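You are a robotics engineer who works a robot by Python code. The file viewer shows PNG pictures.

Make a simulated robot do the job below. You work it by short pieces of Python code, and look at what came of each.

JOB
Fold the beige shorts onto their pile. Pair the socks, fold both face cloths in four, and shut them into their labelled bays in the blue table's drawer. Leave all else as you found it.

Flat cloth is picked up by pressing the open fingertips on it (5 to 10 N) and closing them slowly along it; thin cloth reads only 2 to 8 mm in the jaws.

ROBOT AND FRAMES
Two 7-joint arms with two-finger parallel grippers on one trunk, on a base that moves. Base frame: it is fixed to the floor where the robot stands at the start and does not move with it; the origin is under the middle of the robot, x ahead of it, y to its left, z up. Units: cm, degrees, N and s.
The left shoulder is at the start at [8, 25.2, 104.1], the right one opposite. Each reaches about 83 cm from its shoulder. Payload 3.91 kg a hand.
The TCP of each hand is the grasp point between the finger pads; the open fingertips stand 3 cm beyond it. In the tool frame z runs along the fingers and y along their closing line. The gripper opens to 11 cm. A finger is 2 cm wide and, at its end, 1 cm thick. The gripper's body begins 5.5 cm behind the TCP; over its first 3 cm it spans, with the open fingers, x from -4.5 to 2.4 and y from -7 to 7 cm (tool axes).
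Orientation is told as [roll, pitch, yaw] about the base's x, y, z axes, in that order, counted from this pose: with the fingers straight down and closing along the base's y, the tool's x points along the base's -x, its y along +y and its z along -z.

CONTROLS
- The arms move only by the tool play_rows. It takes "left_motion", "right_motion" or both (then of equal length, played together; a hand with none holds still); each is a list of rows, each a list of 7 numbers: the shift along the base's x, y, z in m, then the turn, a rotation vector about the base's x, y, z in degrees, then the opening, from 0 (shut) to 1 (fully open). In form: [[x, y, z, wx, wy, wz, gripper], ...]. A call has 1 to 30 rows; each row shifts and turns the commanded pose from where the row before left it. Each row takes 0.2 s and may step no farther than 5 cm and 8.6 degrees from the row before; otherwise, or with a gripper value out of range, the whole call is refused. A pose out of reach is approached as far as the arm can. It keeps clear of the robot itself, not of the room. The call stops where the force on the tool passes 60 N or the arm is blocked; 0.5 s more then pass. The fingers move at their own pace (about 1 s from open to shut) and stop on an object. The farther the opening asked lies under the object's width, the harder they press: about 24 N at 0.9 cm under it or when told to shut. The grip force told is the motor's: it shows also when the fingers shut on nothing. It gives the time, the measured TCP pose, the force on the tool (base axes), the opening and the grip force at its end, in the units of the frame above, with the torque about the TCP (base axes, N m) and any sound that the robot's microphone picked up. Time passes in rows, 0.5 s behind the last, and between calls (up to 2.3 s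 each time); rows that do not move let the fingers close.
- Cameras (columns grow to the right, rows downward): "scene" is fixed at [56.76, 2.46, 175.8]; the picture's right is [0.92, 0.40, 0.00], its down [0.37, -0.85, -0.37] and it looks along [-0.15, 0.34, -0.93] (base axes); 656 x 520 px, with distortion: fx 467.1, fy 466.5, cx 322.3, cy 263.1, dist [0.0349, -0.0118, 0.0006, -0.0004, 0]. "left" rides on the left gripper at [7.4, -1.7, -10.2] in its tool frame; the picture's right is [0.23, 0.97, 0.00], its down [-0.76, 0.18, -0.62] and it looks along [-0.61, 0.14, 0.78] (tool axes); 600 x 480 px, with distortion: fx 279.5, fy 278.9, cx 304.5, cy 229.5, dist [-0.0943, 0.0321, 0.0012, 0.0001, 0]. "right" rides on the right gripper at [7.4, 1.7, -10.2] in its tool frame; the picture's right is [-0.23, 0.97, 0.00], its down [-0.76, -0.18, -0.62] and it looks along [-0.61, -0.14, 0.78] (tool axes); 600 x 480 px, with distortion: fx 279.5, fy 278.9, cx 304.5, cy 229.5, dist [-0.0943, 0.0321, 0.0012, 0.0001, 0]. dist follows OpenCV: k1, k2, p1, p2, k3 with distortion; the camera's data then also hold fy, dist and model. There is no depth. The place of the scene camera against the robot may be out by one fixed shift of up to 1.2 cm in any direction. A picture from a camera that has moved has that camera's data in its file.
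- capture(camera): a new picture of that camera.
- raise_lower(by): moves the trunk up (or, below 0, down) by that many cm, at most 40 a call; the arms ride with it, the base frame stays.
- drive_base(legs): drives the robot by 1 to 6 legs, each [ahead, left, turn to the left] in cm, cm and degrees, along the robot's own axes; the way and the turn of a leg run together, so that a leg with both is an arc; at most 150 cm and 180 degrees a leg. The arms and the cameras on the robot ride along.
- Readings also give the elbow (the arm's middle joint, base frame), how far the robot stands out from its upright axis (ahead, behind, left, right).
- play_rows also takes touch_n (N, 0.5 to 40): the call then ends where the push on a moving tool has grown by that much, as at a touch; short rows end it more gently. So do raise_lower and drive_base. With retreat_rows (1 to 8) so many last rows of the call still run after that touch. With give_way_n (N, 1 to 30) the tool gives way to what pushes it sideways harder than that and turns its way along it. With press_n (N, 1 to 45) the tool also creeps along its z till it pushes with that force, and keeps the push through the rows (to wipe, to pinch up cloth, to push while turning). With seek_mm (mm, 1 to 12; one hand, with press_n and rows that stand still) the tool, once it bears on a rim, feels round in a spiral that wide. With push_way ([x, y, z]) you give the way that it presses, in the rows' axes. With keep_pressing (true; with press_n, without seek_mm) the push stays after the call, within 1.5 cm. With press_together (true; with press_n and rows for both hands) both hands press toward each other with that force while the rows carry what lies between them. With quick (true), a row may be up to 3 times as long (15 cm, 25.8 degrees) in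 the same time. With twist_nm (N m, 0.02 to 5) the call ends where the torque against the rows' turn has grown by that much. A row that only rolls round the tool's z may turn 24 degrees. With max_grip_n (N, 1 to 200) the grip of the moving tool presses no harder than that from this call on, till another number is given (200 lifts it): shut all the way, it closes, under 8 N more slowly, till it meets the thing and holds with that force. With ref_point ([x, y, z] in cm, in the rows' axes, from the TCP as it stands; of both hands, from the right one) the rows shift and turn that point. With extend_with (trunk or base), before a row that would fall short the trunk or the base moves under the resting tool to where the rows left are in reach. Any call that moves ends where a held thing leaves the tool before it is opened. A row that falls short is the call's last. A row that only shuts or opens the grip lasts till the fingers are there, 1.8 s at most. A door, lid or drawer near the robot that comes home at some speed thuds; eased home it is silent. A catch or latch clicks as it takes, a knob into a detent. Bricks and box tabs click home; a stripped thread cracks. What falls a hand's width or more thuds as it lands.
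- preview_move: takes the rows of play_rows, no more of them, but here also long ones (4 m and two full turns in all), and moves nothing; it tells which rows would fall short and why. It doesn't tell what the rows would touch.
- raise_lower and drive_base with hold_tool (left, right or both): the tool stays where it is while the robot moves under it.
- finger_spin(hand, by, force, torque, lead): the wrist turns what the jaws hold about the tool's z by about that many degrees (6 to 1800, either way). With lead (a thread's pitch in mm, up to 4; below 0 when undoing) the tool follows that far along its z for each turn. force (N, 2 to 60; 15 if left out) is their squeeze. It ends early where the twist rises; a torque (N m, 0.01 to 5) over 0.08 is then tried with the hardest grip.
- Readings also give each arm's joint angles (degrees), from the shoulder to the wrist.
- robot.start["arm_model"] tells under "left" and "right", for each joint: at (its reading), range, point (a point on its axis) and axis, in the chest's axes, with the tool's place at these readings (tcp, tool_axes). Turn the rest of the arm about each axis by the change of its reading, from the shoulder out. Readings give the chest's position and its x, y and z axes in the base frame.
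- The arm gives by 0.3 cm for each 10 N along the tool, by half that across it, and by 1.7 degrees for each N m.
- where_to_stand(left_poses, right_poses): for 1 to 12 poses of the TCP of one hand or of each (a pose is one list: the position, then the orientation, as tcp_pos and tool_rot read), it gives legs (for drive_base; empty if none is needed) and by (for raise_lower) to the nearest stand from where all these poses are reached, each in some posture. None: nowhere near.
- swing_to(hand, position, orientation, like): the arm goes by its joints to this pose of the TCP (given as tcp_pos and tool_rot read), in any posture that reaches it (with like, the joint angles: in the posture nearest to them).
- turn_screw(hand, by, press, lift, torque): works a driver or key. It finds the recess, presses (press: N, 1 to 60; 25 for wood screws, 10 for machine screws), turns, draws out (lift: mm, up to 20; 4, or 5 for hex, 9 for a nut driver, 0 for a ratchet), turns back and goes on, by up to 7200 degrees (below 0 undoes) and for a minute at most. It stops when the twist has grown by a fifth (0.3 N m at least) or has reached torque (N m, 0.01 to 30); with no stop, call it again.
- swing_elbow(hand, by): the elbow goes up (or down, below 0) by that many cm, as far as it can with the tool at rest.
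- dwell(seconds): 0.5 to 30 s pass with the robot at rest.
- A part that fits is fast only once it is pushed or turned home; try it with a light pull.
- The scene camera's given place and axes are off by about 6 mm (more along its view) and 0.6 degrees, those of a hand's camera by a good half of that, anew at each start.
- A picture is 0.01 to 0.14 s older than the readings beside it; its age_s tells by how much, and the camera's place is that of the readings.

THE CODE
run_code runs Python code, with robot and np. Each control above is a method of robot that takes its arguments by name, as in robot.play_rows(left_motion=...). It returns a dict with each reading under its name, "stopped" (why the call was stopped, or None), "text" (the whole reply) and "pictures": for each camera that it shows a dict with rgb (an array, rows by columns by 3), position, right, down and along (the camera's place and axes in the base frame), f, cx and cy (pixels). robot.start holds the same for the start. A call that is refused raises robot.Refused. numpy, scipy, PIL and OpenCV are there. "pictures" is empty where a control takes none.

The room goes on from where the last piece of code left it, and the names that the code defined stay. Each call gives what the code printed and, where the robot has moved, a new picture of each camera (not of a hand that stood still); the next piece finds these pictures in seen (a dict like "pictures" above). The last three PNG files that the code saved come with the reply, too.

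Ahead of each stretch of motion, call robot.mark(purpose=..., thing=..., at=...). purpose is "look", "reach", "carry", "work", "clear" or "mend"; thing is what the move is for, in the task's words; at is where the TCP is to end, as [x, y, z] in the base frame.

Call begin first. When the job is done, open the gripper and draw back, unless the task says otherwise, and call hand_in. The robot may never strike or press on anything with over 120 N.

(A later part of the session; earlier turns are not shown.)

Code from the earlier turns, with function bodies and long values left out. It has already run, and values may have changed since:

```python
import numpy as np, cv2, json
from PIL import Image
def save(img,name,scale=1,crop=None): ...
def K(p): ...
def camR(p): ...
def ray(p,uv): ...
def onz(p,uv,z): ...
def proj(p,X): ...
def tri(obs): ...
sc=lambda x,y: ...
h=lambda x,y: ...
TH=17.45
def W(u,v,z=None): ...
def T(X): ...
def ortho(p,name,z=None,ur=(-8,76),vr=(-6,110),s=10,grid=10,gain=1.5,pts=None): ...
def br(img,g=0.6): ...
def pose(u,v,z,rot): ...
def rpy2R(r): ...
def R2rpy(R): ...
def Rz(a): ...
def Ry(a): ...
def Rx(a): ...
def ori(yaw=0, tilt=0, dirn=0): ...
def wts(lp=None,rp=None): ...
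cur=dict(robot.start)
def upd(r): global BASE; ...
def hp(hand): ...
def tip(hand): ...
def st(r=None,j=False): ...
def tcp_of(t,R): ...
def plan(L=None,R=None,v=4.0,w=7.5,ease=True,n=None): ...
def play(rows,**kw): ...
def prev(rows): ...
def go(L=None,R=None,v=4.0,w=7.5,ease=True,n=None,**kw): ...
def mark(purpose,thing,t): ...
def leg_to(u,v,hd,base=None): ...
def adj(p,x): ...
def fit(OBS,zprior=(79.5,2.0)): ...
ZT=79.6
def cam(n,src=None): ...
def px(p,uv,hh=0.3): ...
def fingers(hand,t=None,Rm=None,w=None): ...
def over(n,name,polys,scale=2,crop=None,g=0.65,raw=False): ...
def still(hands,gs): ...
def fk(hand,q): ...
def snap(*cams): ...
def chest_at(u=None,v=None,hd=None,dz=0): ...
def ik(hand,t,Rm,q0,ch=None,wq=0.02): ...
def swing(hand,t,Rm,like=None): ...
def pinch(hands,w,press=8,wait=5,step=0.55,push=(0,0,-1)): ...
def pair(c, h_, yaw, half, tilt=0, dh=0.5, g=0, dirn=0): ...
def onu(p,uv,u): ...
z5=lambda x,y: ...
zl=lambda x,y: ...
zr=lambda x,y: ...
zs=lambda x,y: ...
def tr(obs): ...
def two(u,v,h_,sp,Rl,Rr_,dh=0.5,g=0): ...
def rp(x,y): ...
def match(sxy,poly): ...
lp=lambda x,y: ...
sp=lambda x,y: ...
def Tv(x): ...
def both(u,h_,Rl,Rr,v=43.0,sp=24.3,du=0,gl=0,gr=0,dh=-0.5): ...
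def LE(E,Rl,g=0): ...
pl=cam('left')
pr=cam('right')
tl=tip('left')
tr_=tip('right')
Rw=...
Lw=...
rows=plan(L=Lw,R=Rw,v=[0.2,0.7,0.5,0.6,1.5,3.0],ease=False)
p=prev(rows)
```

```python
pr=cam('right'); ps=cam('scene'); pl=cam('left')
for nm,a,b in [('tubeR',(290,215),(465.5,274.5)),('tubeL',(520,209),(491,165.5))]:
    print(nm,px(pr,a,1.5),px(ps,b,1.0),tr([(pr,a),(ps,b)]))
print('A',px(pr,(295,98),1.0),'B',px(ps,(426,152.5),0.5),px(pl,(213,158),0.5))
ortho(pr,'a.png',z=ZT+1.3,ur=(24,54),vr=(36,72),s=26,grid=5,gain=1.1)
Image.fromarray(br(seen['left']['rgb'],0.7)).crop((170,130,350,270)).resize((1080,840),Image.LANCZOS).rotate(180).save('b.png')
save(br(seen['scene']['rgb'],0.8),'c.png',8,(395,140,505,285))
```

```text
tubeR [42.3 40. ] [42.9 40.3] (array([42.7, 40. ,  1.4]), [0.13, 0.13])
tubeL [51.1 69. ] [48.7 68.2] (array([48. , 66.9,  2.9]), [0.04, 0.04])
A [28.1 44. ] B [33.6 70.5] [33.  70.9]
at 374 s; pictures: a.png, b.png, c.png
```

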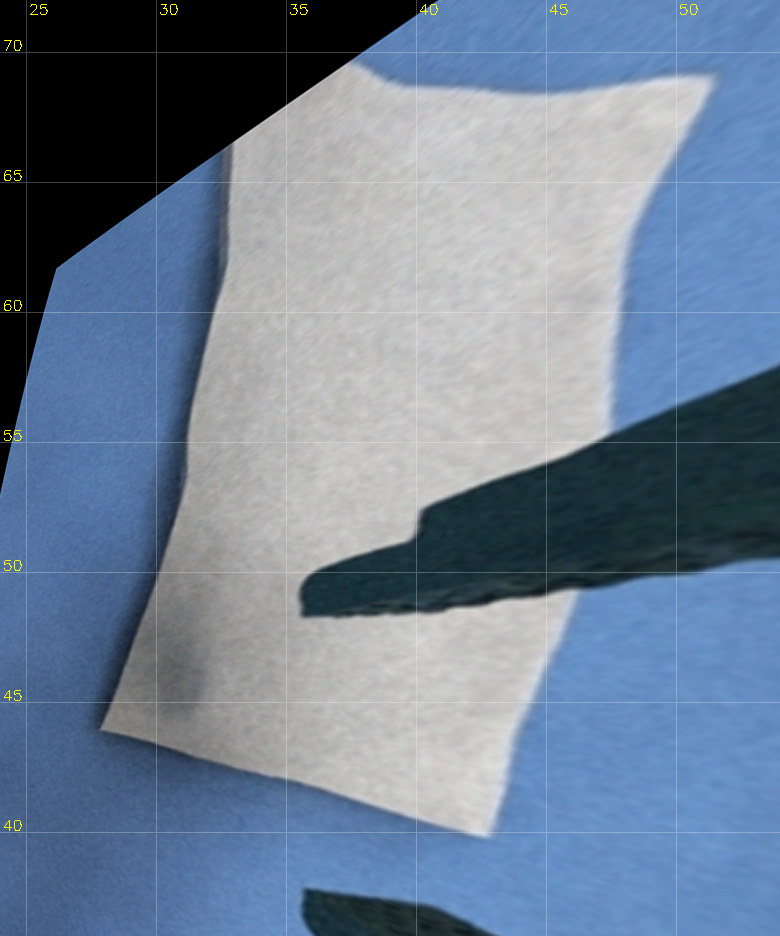

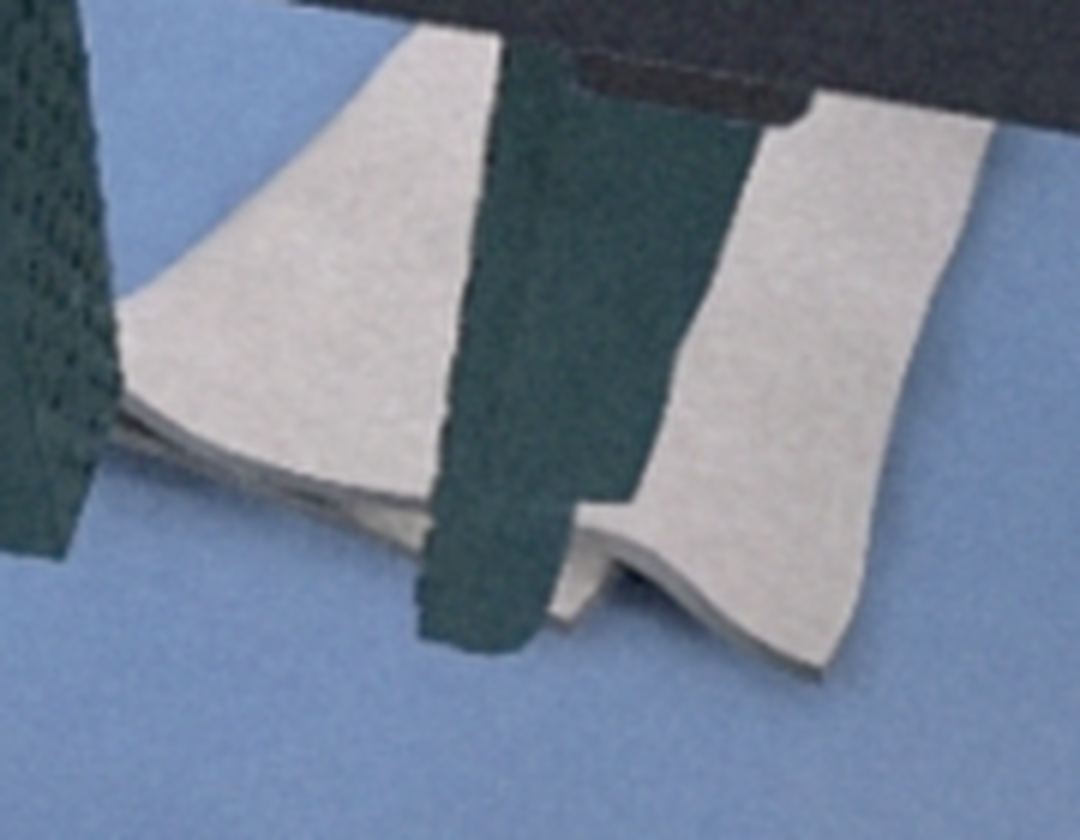

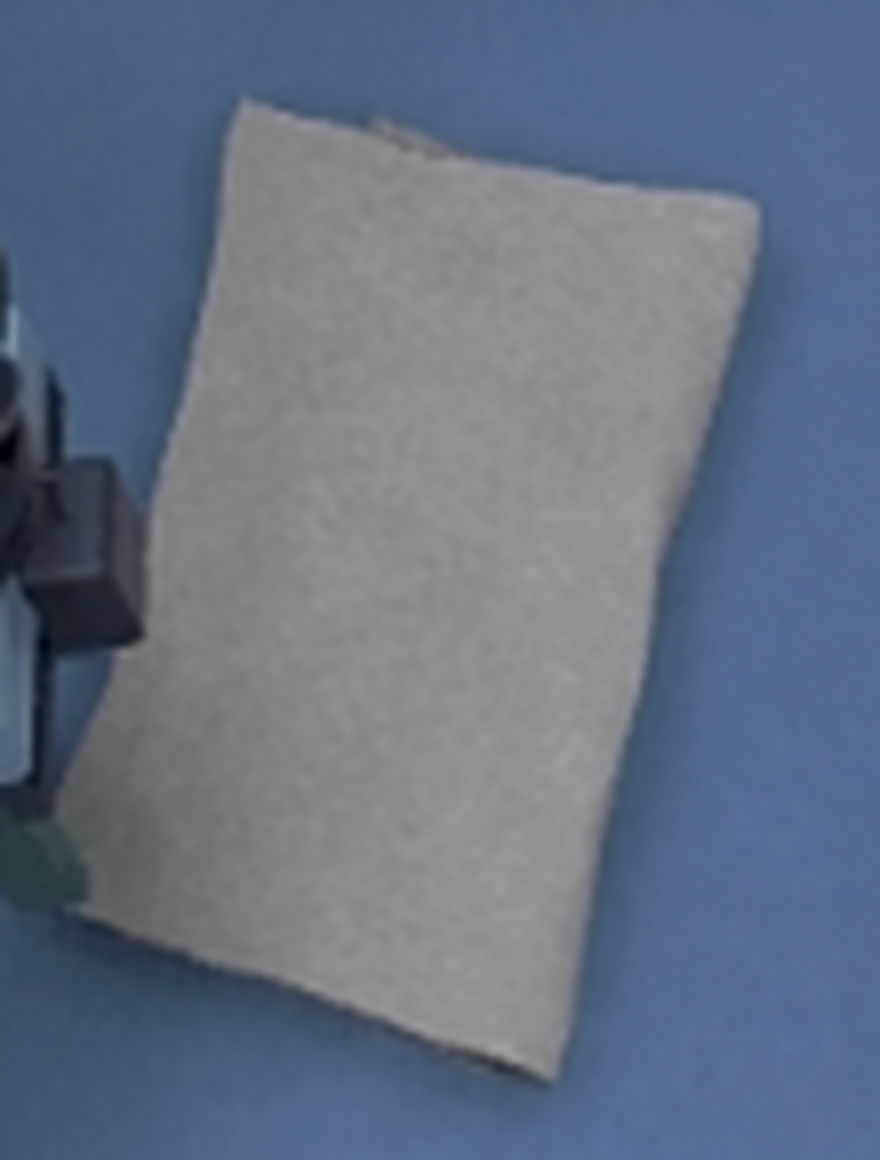

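```python
lp=lambda x,y:(350-x/6-0.5,270-y/6-0.5); sp=lambda x,y:(395+x/8-0.5,140+y/8-0.5)
print('C',px(pl,lp(566,618),0.4),px(ps,sp(378,120),0.4),tr([(pl,lp(566,618)),(ps,sp(378,120))]))
print('B',px(pl,lp(822,668),0.4),px(ps,sp(243,98),0.4),tr([(pl,lp(822,668)),(ps,sp(243,98))]))
print('bottom side edge',px(pl,lp(425,540),0.4),px(pl,lp(330,505),0.4))
for q in [(600,512),(430,497),(300,478)]: print('top edge',[px(pl,lp(*q),hh) for hh in (0.9,1.3,1.7)])
for q in [(350,140),(420,155),(520,172),(640,188)]: print('top edge s',px(ps,sp(*q),1.2))
for yaw,tl_,d in [(0,45,80),(-20,45,75),(-10,40,70),(-30,40,80),(10,45,60)]:
    print(yaw,tl_,d,ik('right',(45.5,66.5,2),ori(yaw,tl_,d),cur['right_joint angles']))
print(ik('left',(37.8,70.8,0.5),ori(-100,0),cur['left_joint angles']))
```

```text
C [36.9 70.6] [37.4 70.4] (array([37.2, 70.5,  0.3]), [0.22, 0.22])
B [33.  70.7] [33.4 70.8] (array([33.2, 70.8,  0.4]), [0.19, 0.19])
bottom side edge [39.6 69.3] [41.4 68.8]
top edge [array([36.7, 68.5]), array([36.7, 69. ]), array([36.6, 69.4])]
top edge [array([39.6, 68.8]), array([39.5, 69.2]), array([39.3, 69.7])]
top edge [array([41.9, 68.8]), array([41.7, 69.2]), array([41.6, 69.7])]
top edge s [36.4 69.1]
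top edge s [38.4 68.8]
top edge s [41.3 68.5]
top edge s [44.8 68.3]
0 45 80 (array([ 100.,   -6.,  -54.,   53.,  -96.,   76., -155.]), 0.0, 0.1, array([14., 40., 92.]), array([43., 51., 97.]))
-20 45 75 (array([  98.,   -4.,  -55.,   59.,  -99.,   73., -132.]), 0.0, 0.0, array([14., 39., 91.]), array([41., 51., 97.]))
-10 40 70 (array([ 100.,   -4.,  -59.,   62., -103.,   73., -137.]), 0.0, 0.0, array([14., 39., 92.]), array([41., 53., 98.]))
-30 40 80 (array([ 102.,   -8.,  -55.,   52.,  -99.,   78., -123.]), 0.0, 0.1, array([15., 41., 94.]), array([43., 53., 98.]))
10 45 60 (array([  98.,    1.,  -62.,   73., -108.,   63., -153.]), 0.0, 0.0, array([13., 36., 91.]), array([38., 53., 97.]))
(array([ 136.,   40., -109.,  109.,   96.,  -76.,  -12.]), 0.0, 0.0, array([ 34., 101., 109.]), array([ 38.,  71., 102.]))
at 374 s; pictures: none, as the robot has not moved
```

```python
Rp=ori(-97,2,-97); Rs=ori(-14,42,75)
Lw=[((37.8,75,7),ori(-92,10,-70),1),((37.6,71.2,3.5),Rp,0),((37.6,70.55,1.6),Rp,0)]
Rw=[((36,55,9),ori(-7,30,45),2),((42.5,65,6),Rs,0),((43.6,67.3,3.8),Rs,0)]
rows=plan(L=Lw,R=Rw,v=[3.5,3.0,1.2]); p=prev(rows)
if 'every row' in p['text']:
    mark('mend','white face cloth (even up the first fold)',(43.6,67.3,2))
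    r=play(rows); st(r,True)
    snap('left','right','scene'); P22=dict(seen)
    Image.fromarray(br(seen['left']['rgb'],0.7)).crop((190,90,430,270)).resize((1200,900),Image.LANCZOS).rotate(180).save('a.png')
    Image.fromarray(br(seen['right']['rgb'],0.8)).resize((1050,840),Image.LANCZOS).rotate(180).save('b.png')
    save(br(seen['scene']['rgb'],0.8),'c.png',5,(380,60,540,285))
```

```text
preview 13 rows: every row is in reach
left tip [37.61 70.52  1.58] rot [0.0, -1.7, -79.6] F [0.0, 0.2, 0.3] w 0.0 gf 18.9 elb [ 33. 101. 110.] [137.1, 40.4, -108.9, 109.3, 96.9, -75.6, -9.7]
right tip [43.65 67.32  3.83] rot [42.2, -0.6, 3.3] F [-1.0, -0.9, 1.1] w 0.0 gf 18.0 elb [14. 38. 93.] [100.7, -2.3, -58.8, 65.4, -98.6, 73.7, -131.1]
base [-14.7  71.9] -21.05 chest [12.8, 57.88, 105.19] t 376.7
at 377 s; pictures: scene, right, left, a.png, b.png, c.png
```

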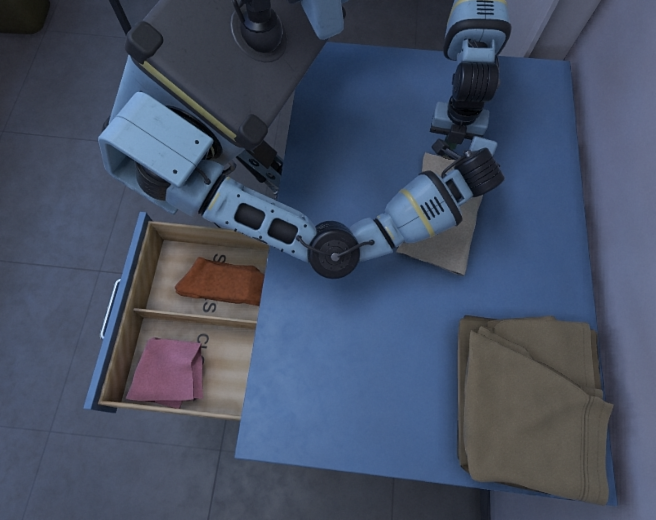

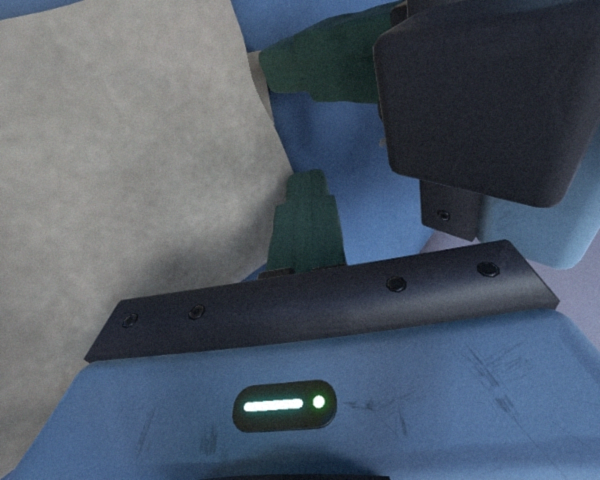

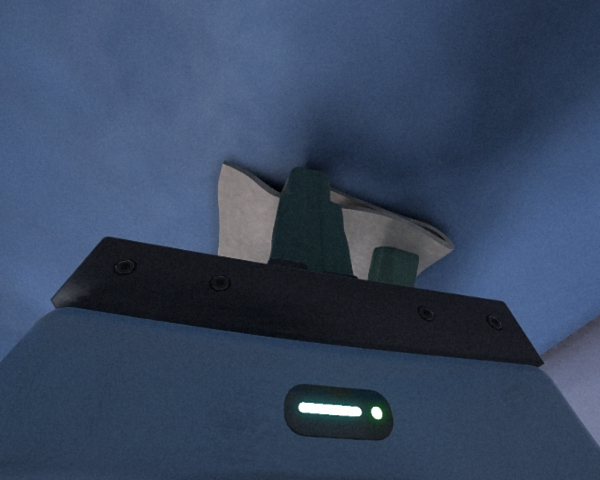

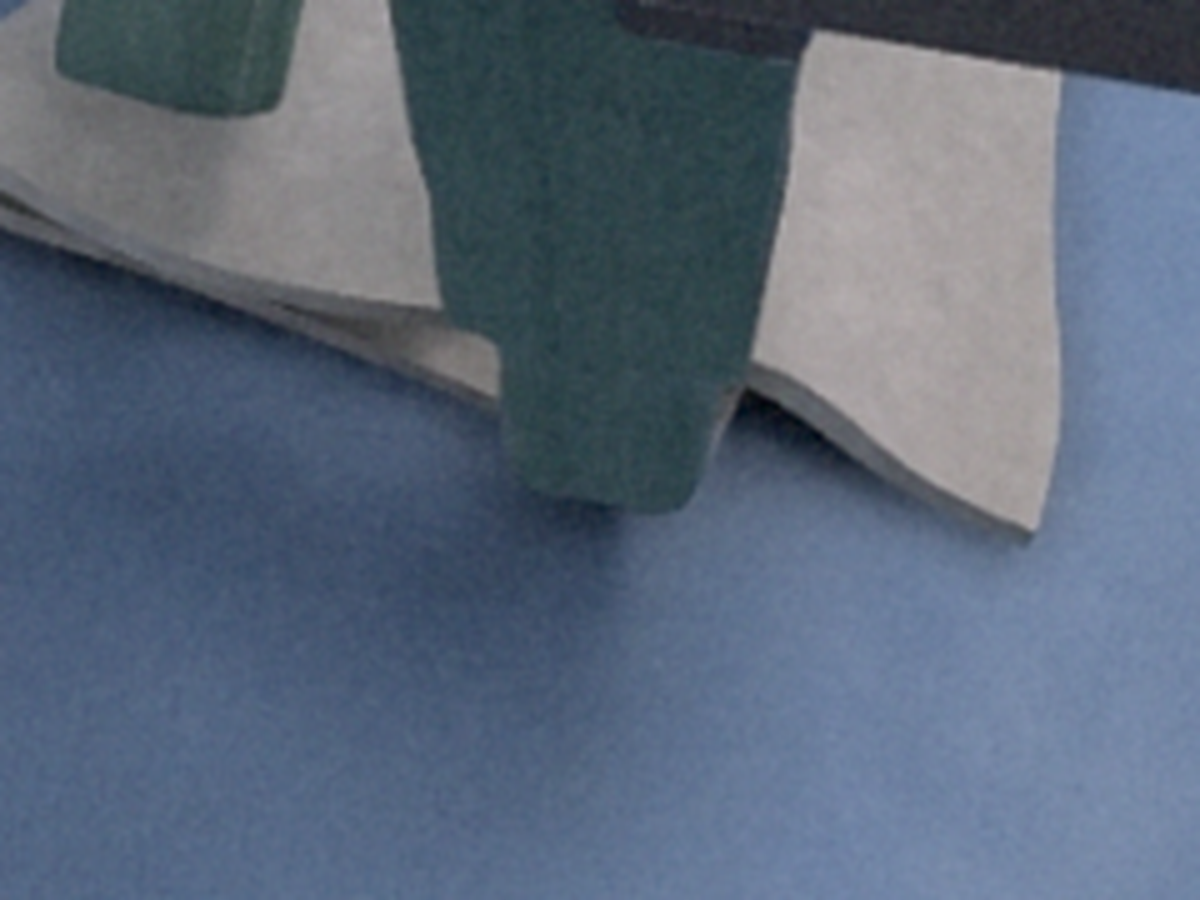

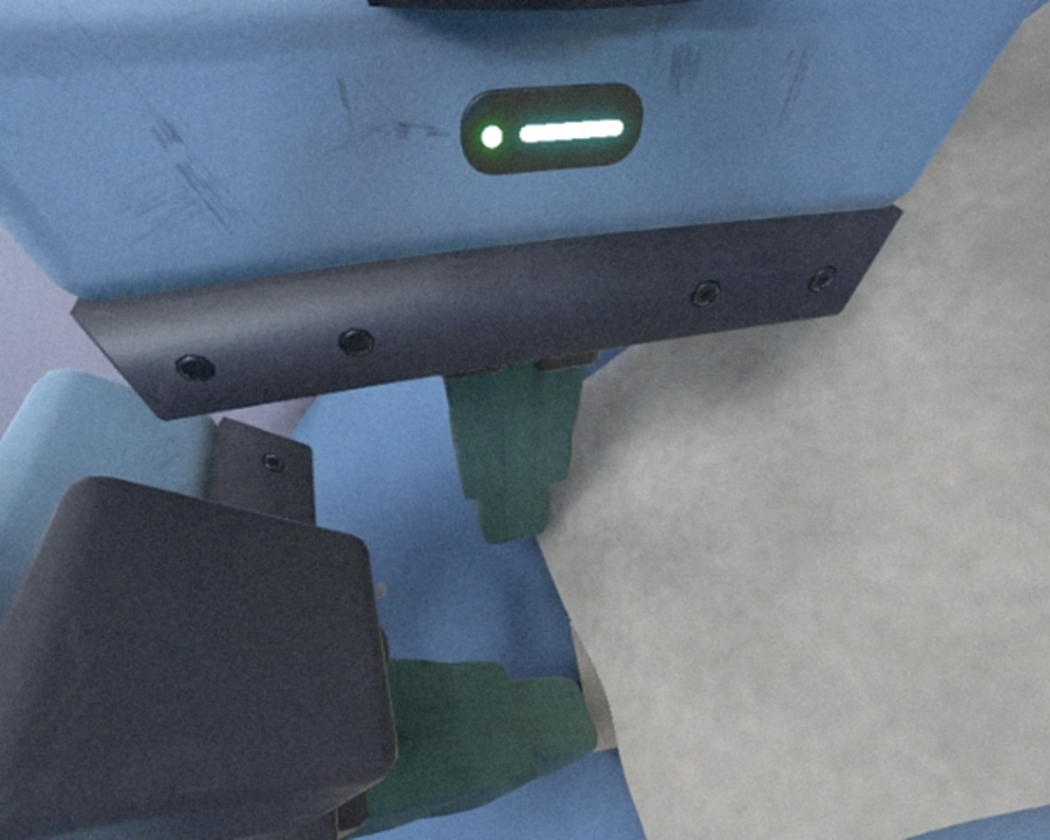

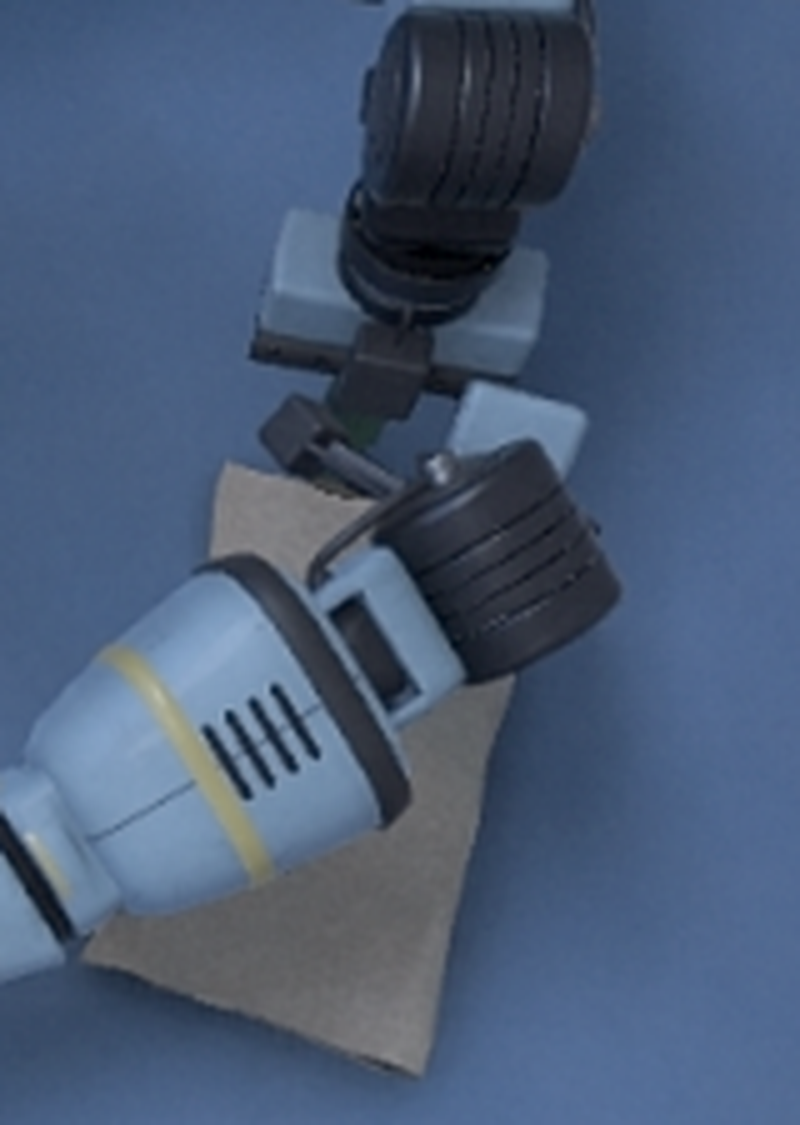

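```python
mark('mend','white face cloth (even up the first fold)',(46.8,67,2))
go(L=[((37.65,70.35,0.85),None,0)],R=[((43.6,67.2,2.55),None,0)],v=0.7,ease=False)
r=play(still(['left'],[0,0,0]),press_n=6,push_way=[0,0,-1],keep_pressing=True); st(r)
r=play(still(['right'],[0,0,0]),press_n=2.5,push_way=[0,0,-1]); st(r)
snap('left','right'); 
Image.fromarray(br(seen['left']['rgb'],0.7)).crop((190,110,490,290)).resize((1200,720),Image.LANCZOS).rotate(180).save('a.png')
Image.fromarray(br(seen['right']['rgb'],0.8)).resize((1050,840),Image.LANCZOS).rotate(180).save('b.png')
```

```text
left tip [37.62 70.39  0.82] rot [0.1, -1.8, -79.5] F [0.0, 0.2, 0.3] w 0.0 gf 18.9 elb [ 33. 101. 109.] 
right tip [43.61 67.15  2.56] rot [42.1, -0.7, 3.3] F [-0.7, -1.1, 0.7] w 0.0 gf 18.2 elb [14. 38. 92.] 
base [-14.7  71.9] -21.05 chest [12.79, 57.88, 105.19] t 377.6
left tip [37.65 70.39  0.39] rot [0.2, -1.8, -79.6] F [-0.6, 1.1, 5.1] w 0.0 gf 18.4 elb [ 33. 101. 109.] 
right tip [43.59 67.16  2.59] rot [42.1, -0.7, 3.3] F [-0.8, -1.1, 0.6] w 0.0 gf 17.8 elb [14. 38. 92.] 
base [-14.7  71.9] -21.05 chest [12.76, 57.88, 105.2] t 378.4
left tip [37.64 70.38  0.38] rot [0.2, -1.8, -79.6] F [-0.9, 1.4, 6.4] w 0.0 gf 18.4 elb [ 33. 101. 109.] 
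right tip [43.54 67.17  2.35] rot [42.1, -0.7, 3.3] F [-0.5, -0.7, 1.0] w 0.0 gf 17.8 elb [14. 38. 92.] 
base [-14.7  71.9] -21.05 chest [12.75, 57.88, 105.2] t 379.2
at 379 s; pictures: scene, right, left, a.png, b.png
```

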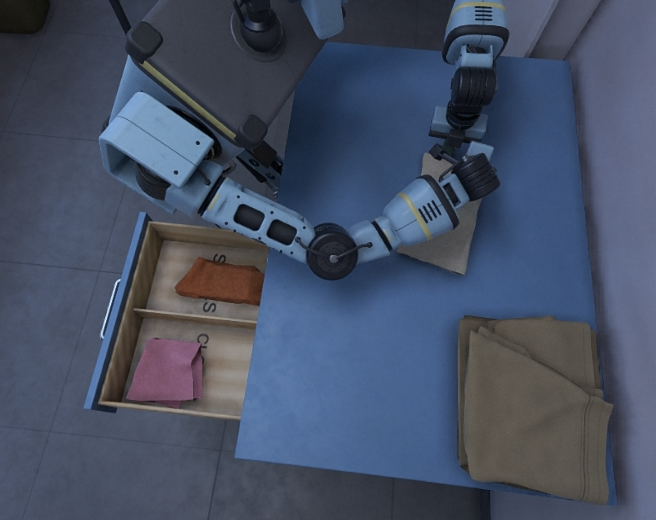

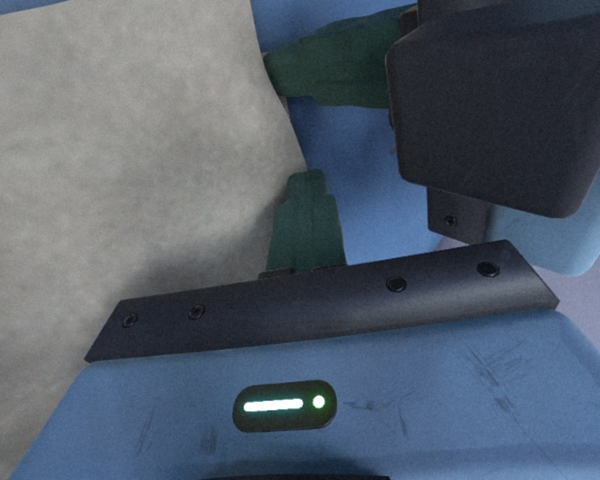

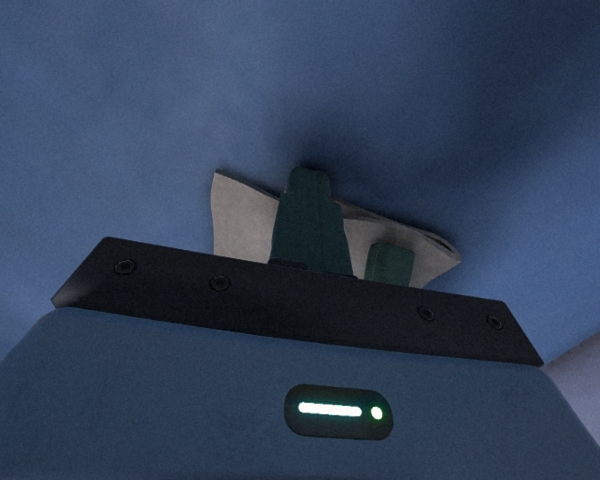

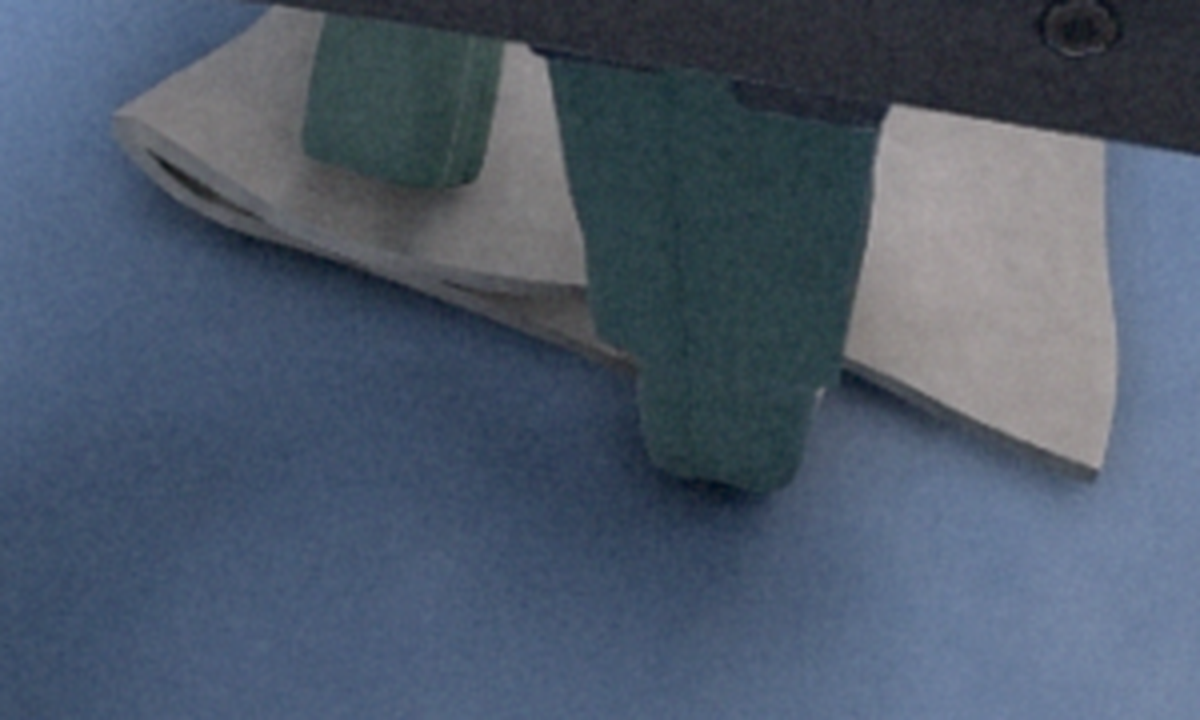

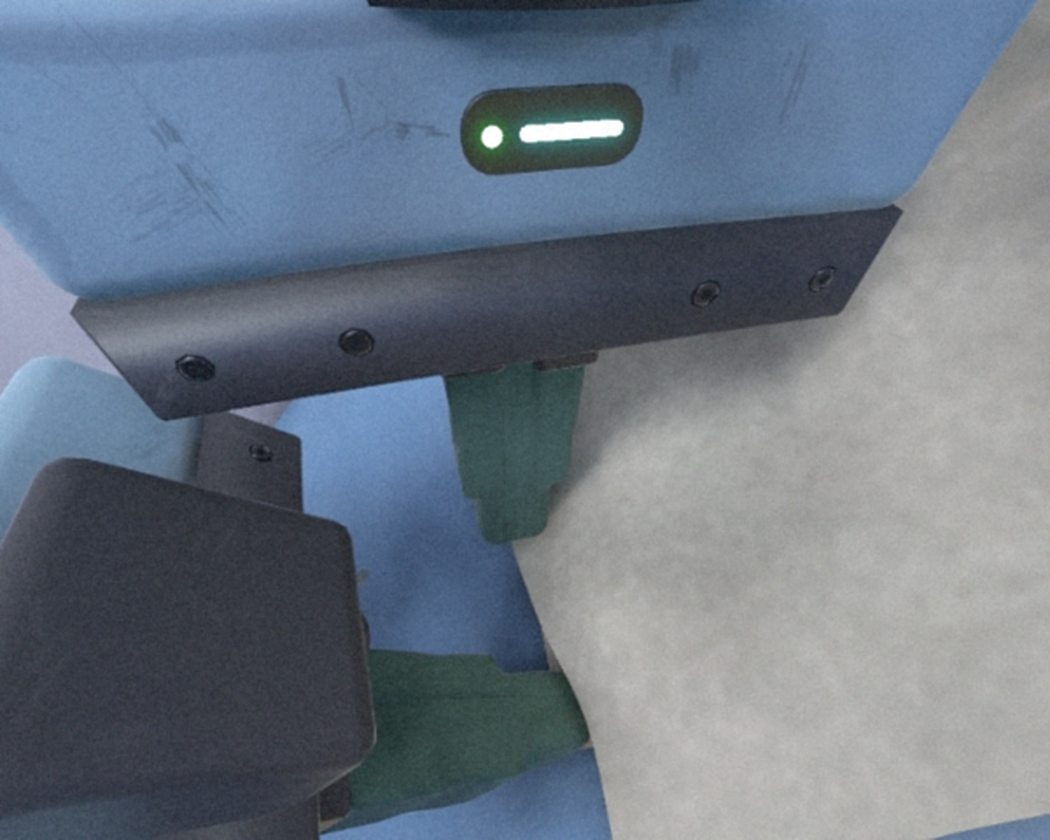

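```python
d=Rz(TH)@np.array([np.cos(np.radians(-12)),np.sin(np.radians(-12)),0])
rows={'right':[[0,0,-0.002,0,0,0,0]]+[[0]*7]*3}
r=play(rows,press_n=3.2,push_way=[0,0,-1]); st(r)
rows={'right':[[*(d*s/100),0,0,0,0] for s in (0.25,0.4,0.45,0.45,0.45,0.45,0.45,0.3)]}
r=play(rows,press_n=3.0,push_way=[0,0,-1]); st(r)
snap('left','right'); 
Image.fromarray(br(seen['left']['rgb'],0.7)).crop((190,110,510,300)).resize((1280,760),Image.LANCZOS).rotate(180).save('a.png')
Image.fromarray(br(seen['right']['rgb'],0.8)).resize((1050,840),Image.LANCZOS).rotate(180).save('b.png')
```

```text
left tip [37.64 70.38  0.38] rot [0.2, -1.8, -79.6] F [-1.0, 1.5, 6.4] w 0.0 gf 18.7 elb [ 33. 101. 109.] 
right tip [43.5  67.16  2.06] rot [42.1, -0.7, 3.3] F [-0.7, -0.9, 1.4] w 0.0 gf 18.6 elb [14. 38. 92.] 
base [-14.7  71.9] -21.05 chest [12.75, 57.88, 105.2] t 380.2
left tip [37.68 70.36  0.38] rot [0.3, -1.9, -79.5] F [0.4, 1.1, 6.0] w 0.0 gf 19.3 elb [ 33. 101. 109.] 
right tip [46.56 66.49  1.8 ] rot [42.3, -0.4, 3.0] F [-3.1, -1.3, 2.8] w 0.0 gf 18.4 elb [15. 40. 94.] 
base [-14.7  71.9] -21.05 chest [12.73, 57.86, 105.24] t 382.2
at 382 s; pictures: scene, right, a.png, b.png
```

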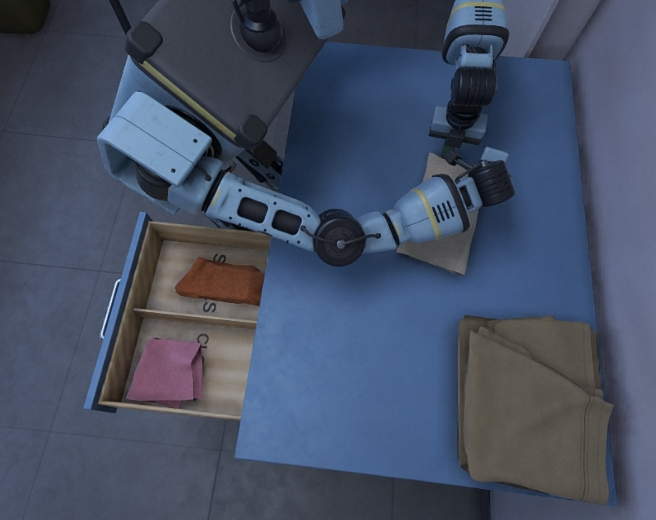

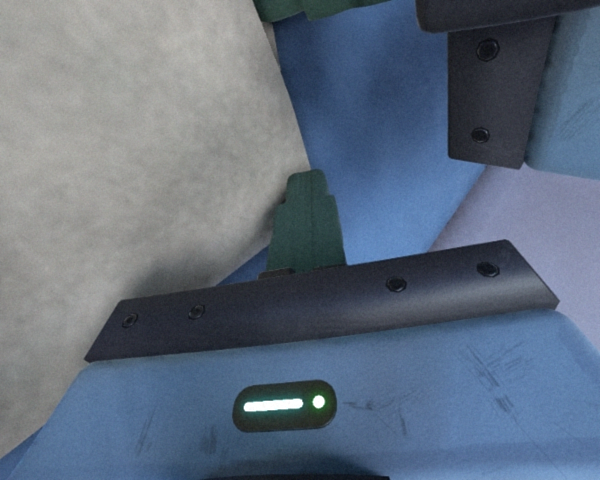

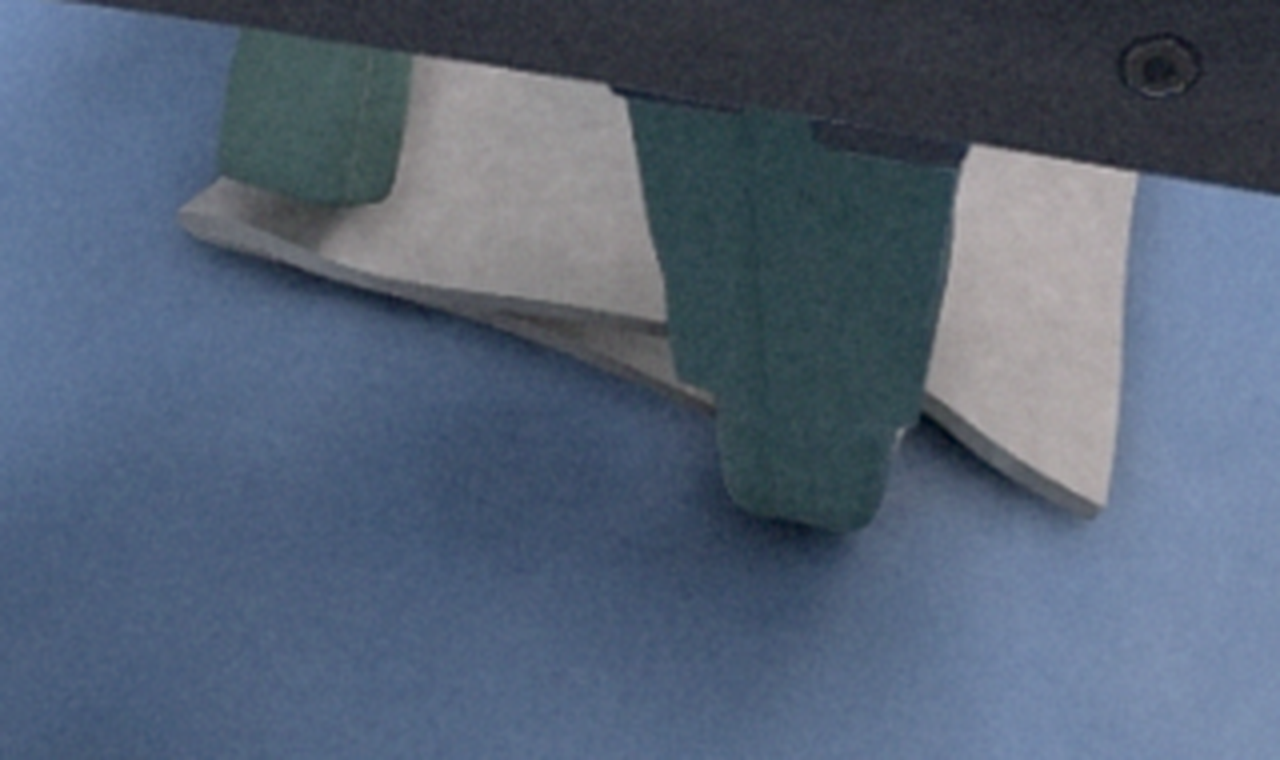

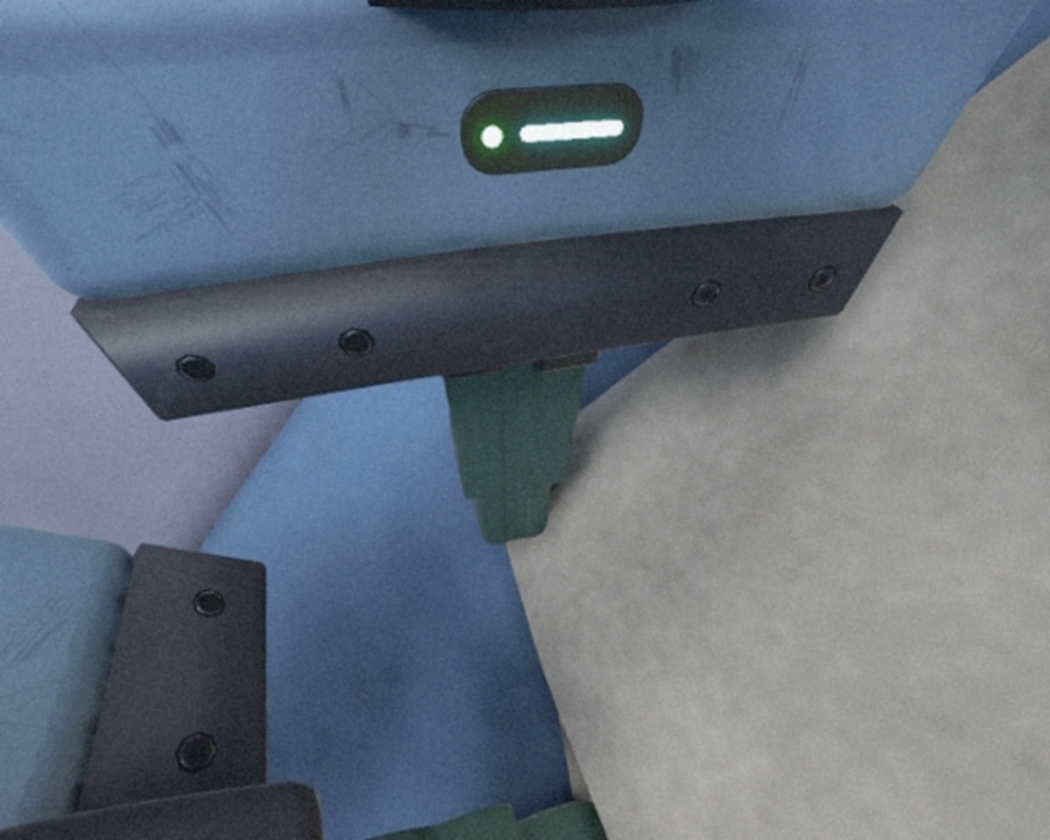

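```python
pl=cam('left'); print('B',px(pl,(510-1103/4-.5,300-505/4-.5),0.4),'fold',px(pl,(510-180/4-.5,300-215/4-.5),0.7))
ortho(cam('scene'),'a.png',z=ZT+0.8,ur=(20,58),vr=(34,78),s=20,grid=5,gain=1.2)
```

```text
B [33.9 70.8] fold [48.3 67.4]
at 382 s; pictures: a.png
```

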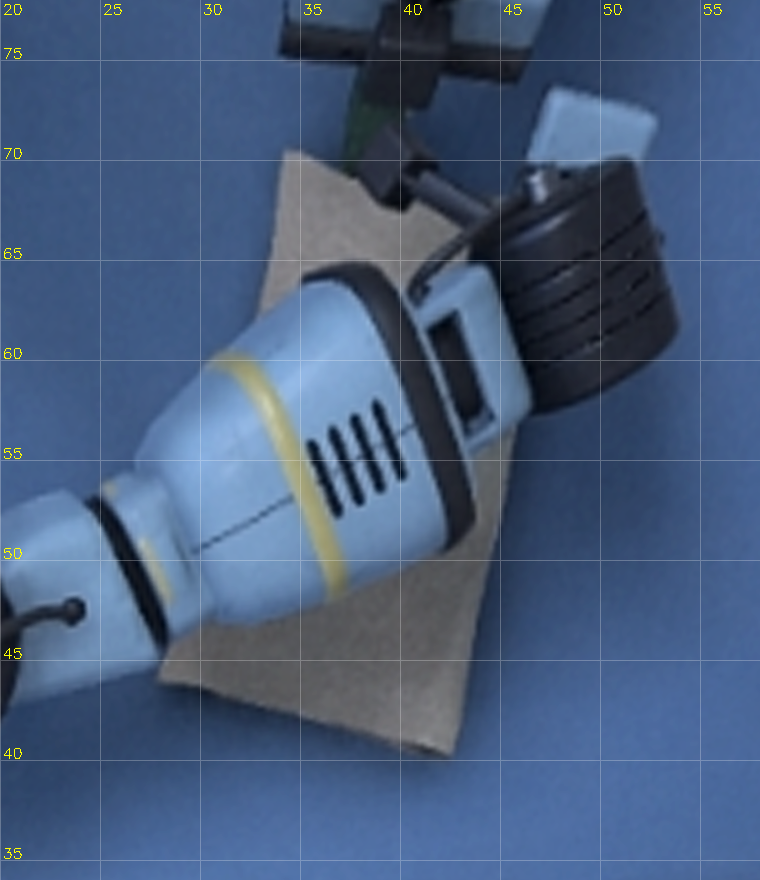

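```python
go(R=[((46.2,66.4,2.7),None,0),((43.8,66.6,2.8),None,0),((43.4,66.7,1.85),None,0)],v=1.0,ease=False)
r=play({'right':[[0]*7]*2},press_n=3.5,push_way=[0,0,-1]); st(r)
rows={'right':[[*(d*s/100),0,0,0,0] for s in (0.25,0.35,0.4,0.4,0.4,0.4,0.4,0.3)]}
r=play(rows,press_n=3.5,push_way=[0,0,-1]); st(r)
snap('left','right'); 
Image.fromarray(br(seen['left']['rgb'],0.7)).crop((190,110,510,300)).resize((1280,760),Image.LANCZOS).rotate(180).save('a.png')
```

```text
left tip [37.66 70.37  0.38] rot [0.2, -1.9, -79.5] F [-0.4, 1.0, 6.1] w 0.0 gf 19.3 elb [ 33. 101. 109.] 
right tip [43.54 66.67  1.88] rot [42.2, -0.7, 2.9] F [-0.3, -1.3, 2.4] w 0.0 gf 18.0 elb [13. 37. 92.] 
base [-14.7  71.9] -21.05 chest [12.75, 57.87, 105.24] t 383.7
left tip [37.66 70.37  0.38] rot [0.2, -1.9, -79.5] F [-0.3, 1.1, 6.2] w 0.0 gf 18.9 elb [ 33. 101. 109.] 
right tip [43.5  66.68  1.8 ] rot [42.3, -0.7, 2.9] F [0.0, -0.9, 3.6] w 0.0 gf 17.7 elb [13. 37. 92.] 
base [-14.7  71.9] -21.05 chest [12.75, 57.87, 105.24] t 384.5
left tip [37.68 70.35  0.38] rot [0.3, -1.9, -79.5] F [0.9, 0.8, 5.8] w 0.0 gf 18.6 elb [ 33. 101. 109.] 
right tip [46.25 66.1   1.75] rot [42.3, -0.3, 3.1] F [-3.5, -1.5, 3.4] w 0.0 gf 18.2 elb [15. 39. 93.] 
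base [-14.7  71.9] -21.05 chest [12.73, 57.86, 105.24] t 386.6
at 387 s; pictures: scene, right, a.png
```

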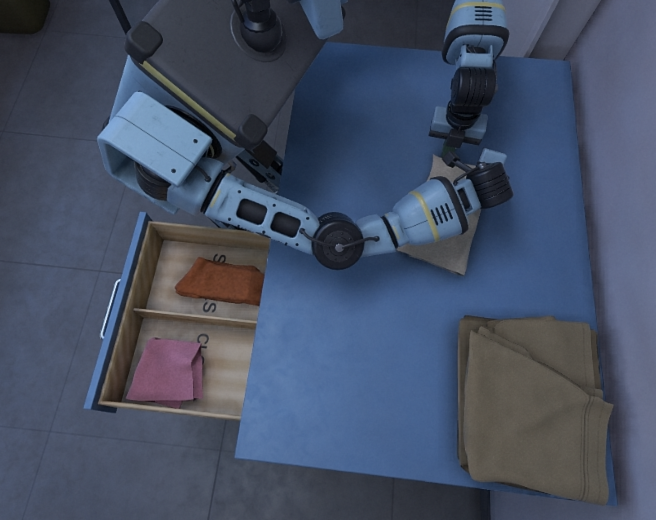

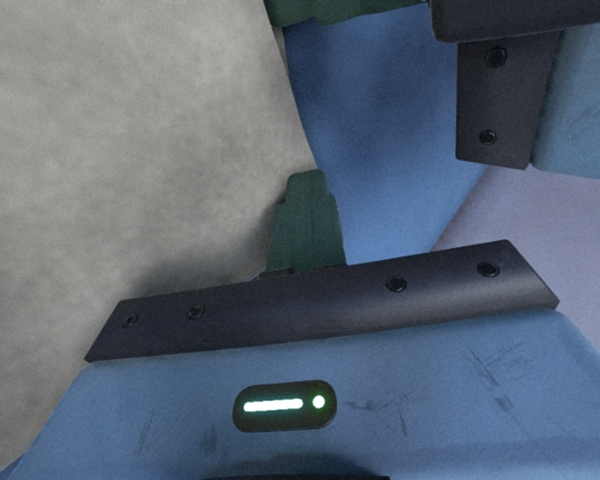

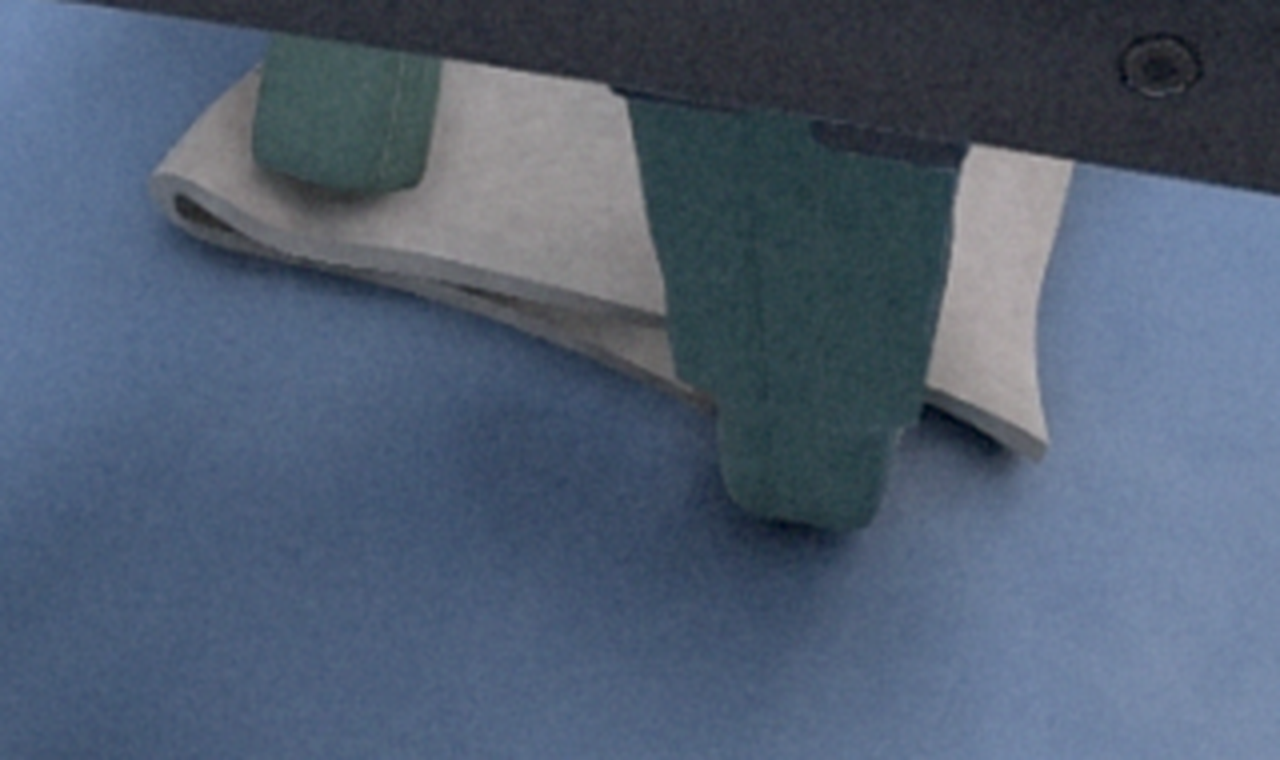

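```python
rows={'right':[[*(d*s/100),0,0,0,0] for s in (0.3,0.4,0.3)]}
r=play(rows,press_n=3.5,push_way=[0,0,-1])
tr_=tip('right'); tl=tip('left')
Rq=ori(-13,8,-13)
Lw=[(tuple(tl),None,0),(tuple(tl+[0,0.3,1.6]),None,1),((37.5,76,7),ori(-88,6,-88),2),((37,82,12),ori(-70,5,-70),3)]
Rw=[(tuple(tr_+[0,0,1.3]),None,0),((46,64,5),ori(-14,36,72),1),((43.5,58,7),ori(-13,16,30),4),((42,55,5.5),Rq,6.5)]
rows=plan(L=Lw,R=Rw,v=[1.0,1.6,2.6,2.4]); p=prev(rows)
if 'every row' in p['text']:
    mark('reach','white face cloth (second fold)',(42,55,1.5))
    r=play(rows); st(r,True)
    snap('left','right','scene'); P23=dict(seen)
    ortho(cam('scene'),'a.png',z=ZT+0.8,ur=(20,58),vr=(34,78),s=22,grid=5,gain=1.2)
    ortho(cam('right'),'b.png',z=ZT+1.3,ur=(24,58),vr=(36,74),s=24,grid=5,gain=1.1)
    Image.fromarray(br(seen['left']['rgb'],0.7)).resize((1050,840),Image.LANCZOS).rotate(180).save('c.png')
```

```text
preview 12 rows: every row is in reach
left tip [36.93 82.04 11.66] rot [-0.2, -5.0, -52.7] F [0.1, 0.0, 0.3] w 3.02 gf 0.2 elb [ 27. 113. 111.] [149.4, 63.1, -104.0, 120.5, 104.2, -87.2, 7.1]
right tip [42.16 55.03  5.4 ] rot [-0.2, -7.9, 4.5] F [0.0, 0.9, 0.3] w 6.55 gf 0.1 elb [ 16.  37. 102.] [117.8, -0.7, -75.8, 66.6, -107.8, 96.6, -123.5]
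base [-14.7  71.9] -21.05 chest [12.78, 57.9, 105.29] t 390.4
at 390 s; pictures: scene, right, left, a.png, b.png, c.png
```

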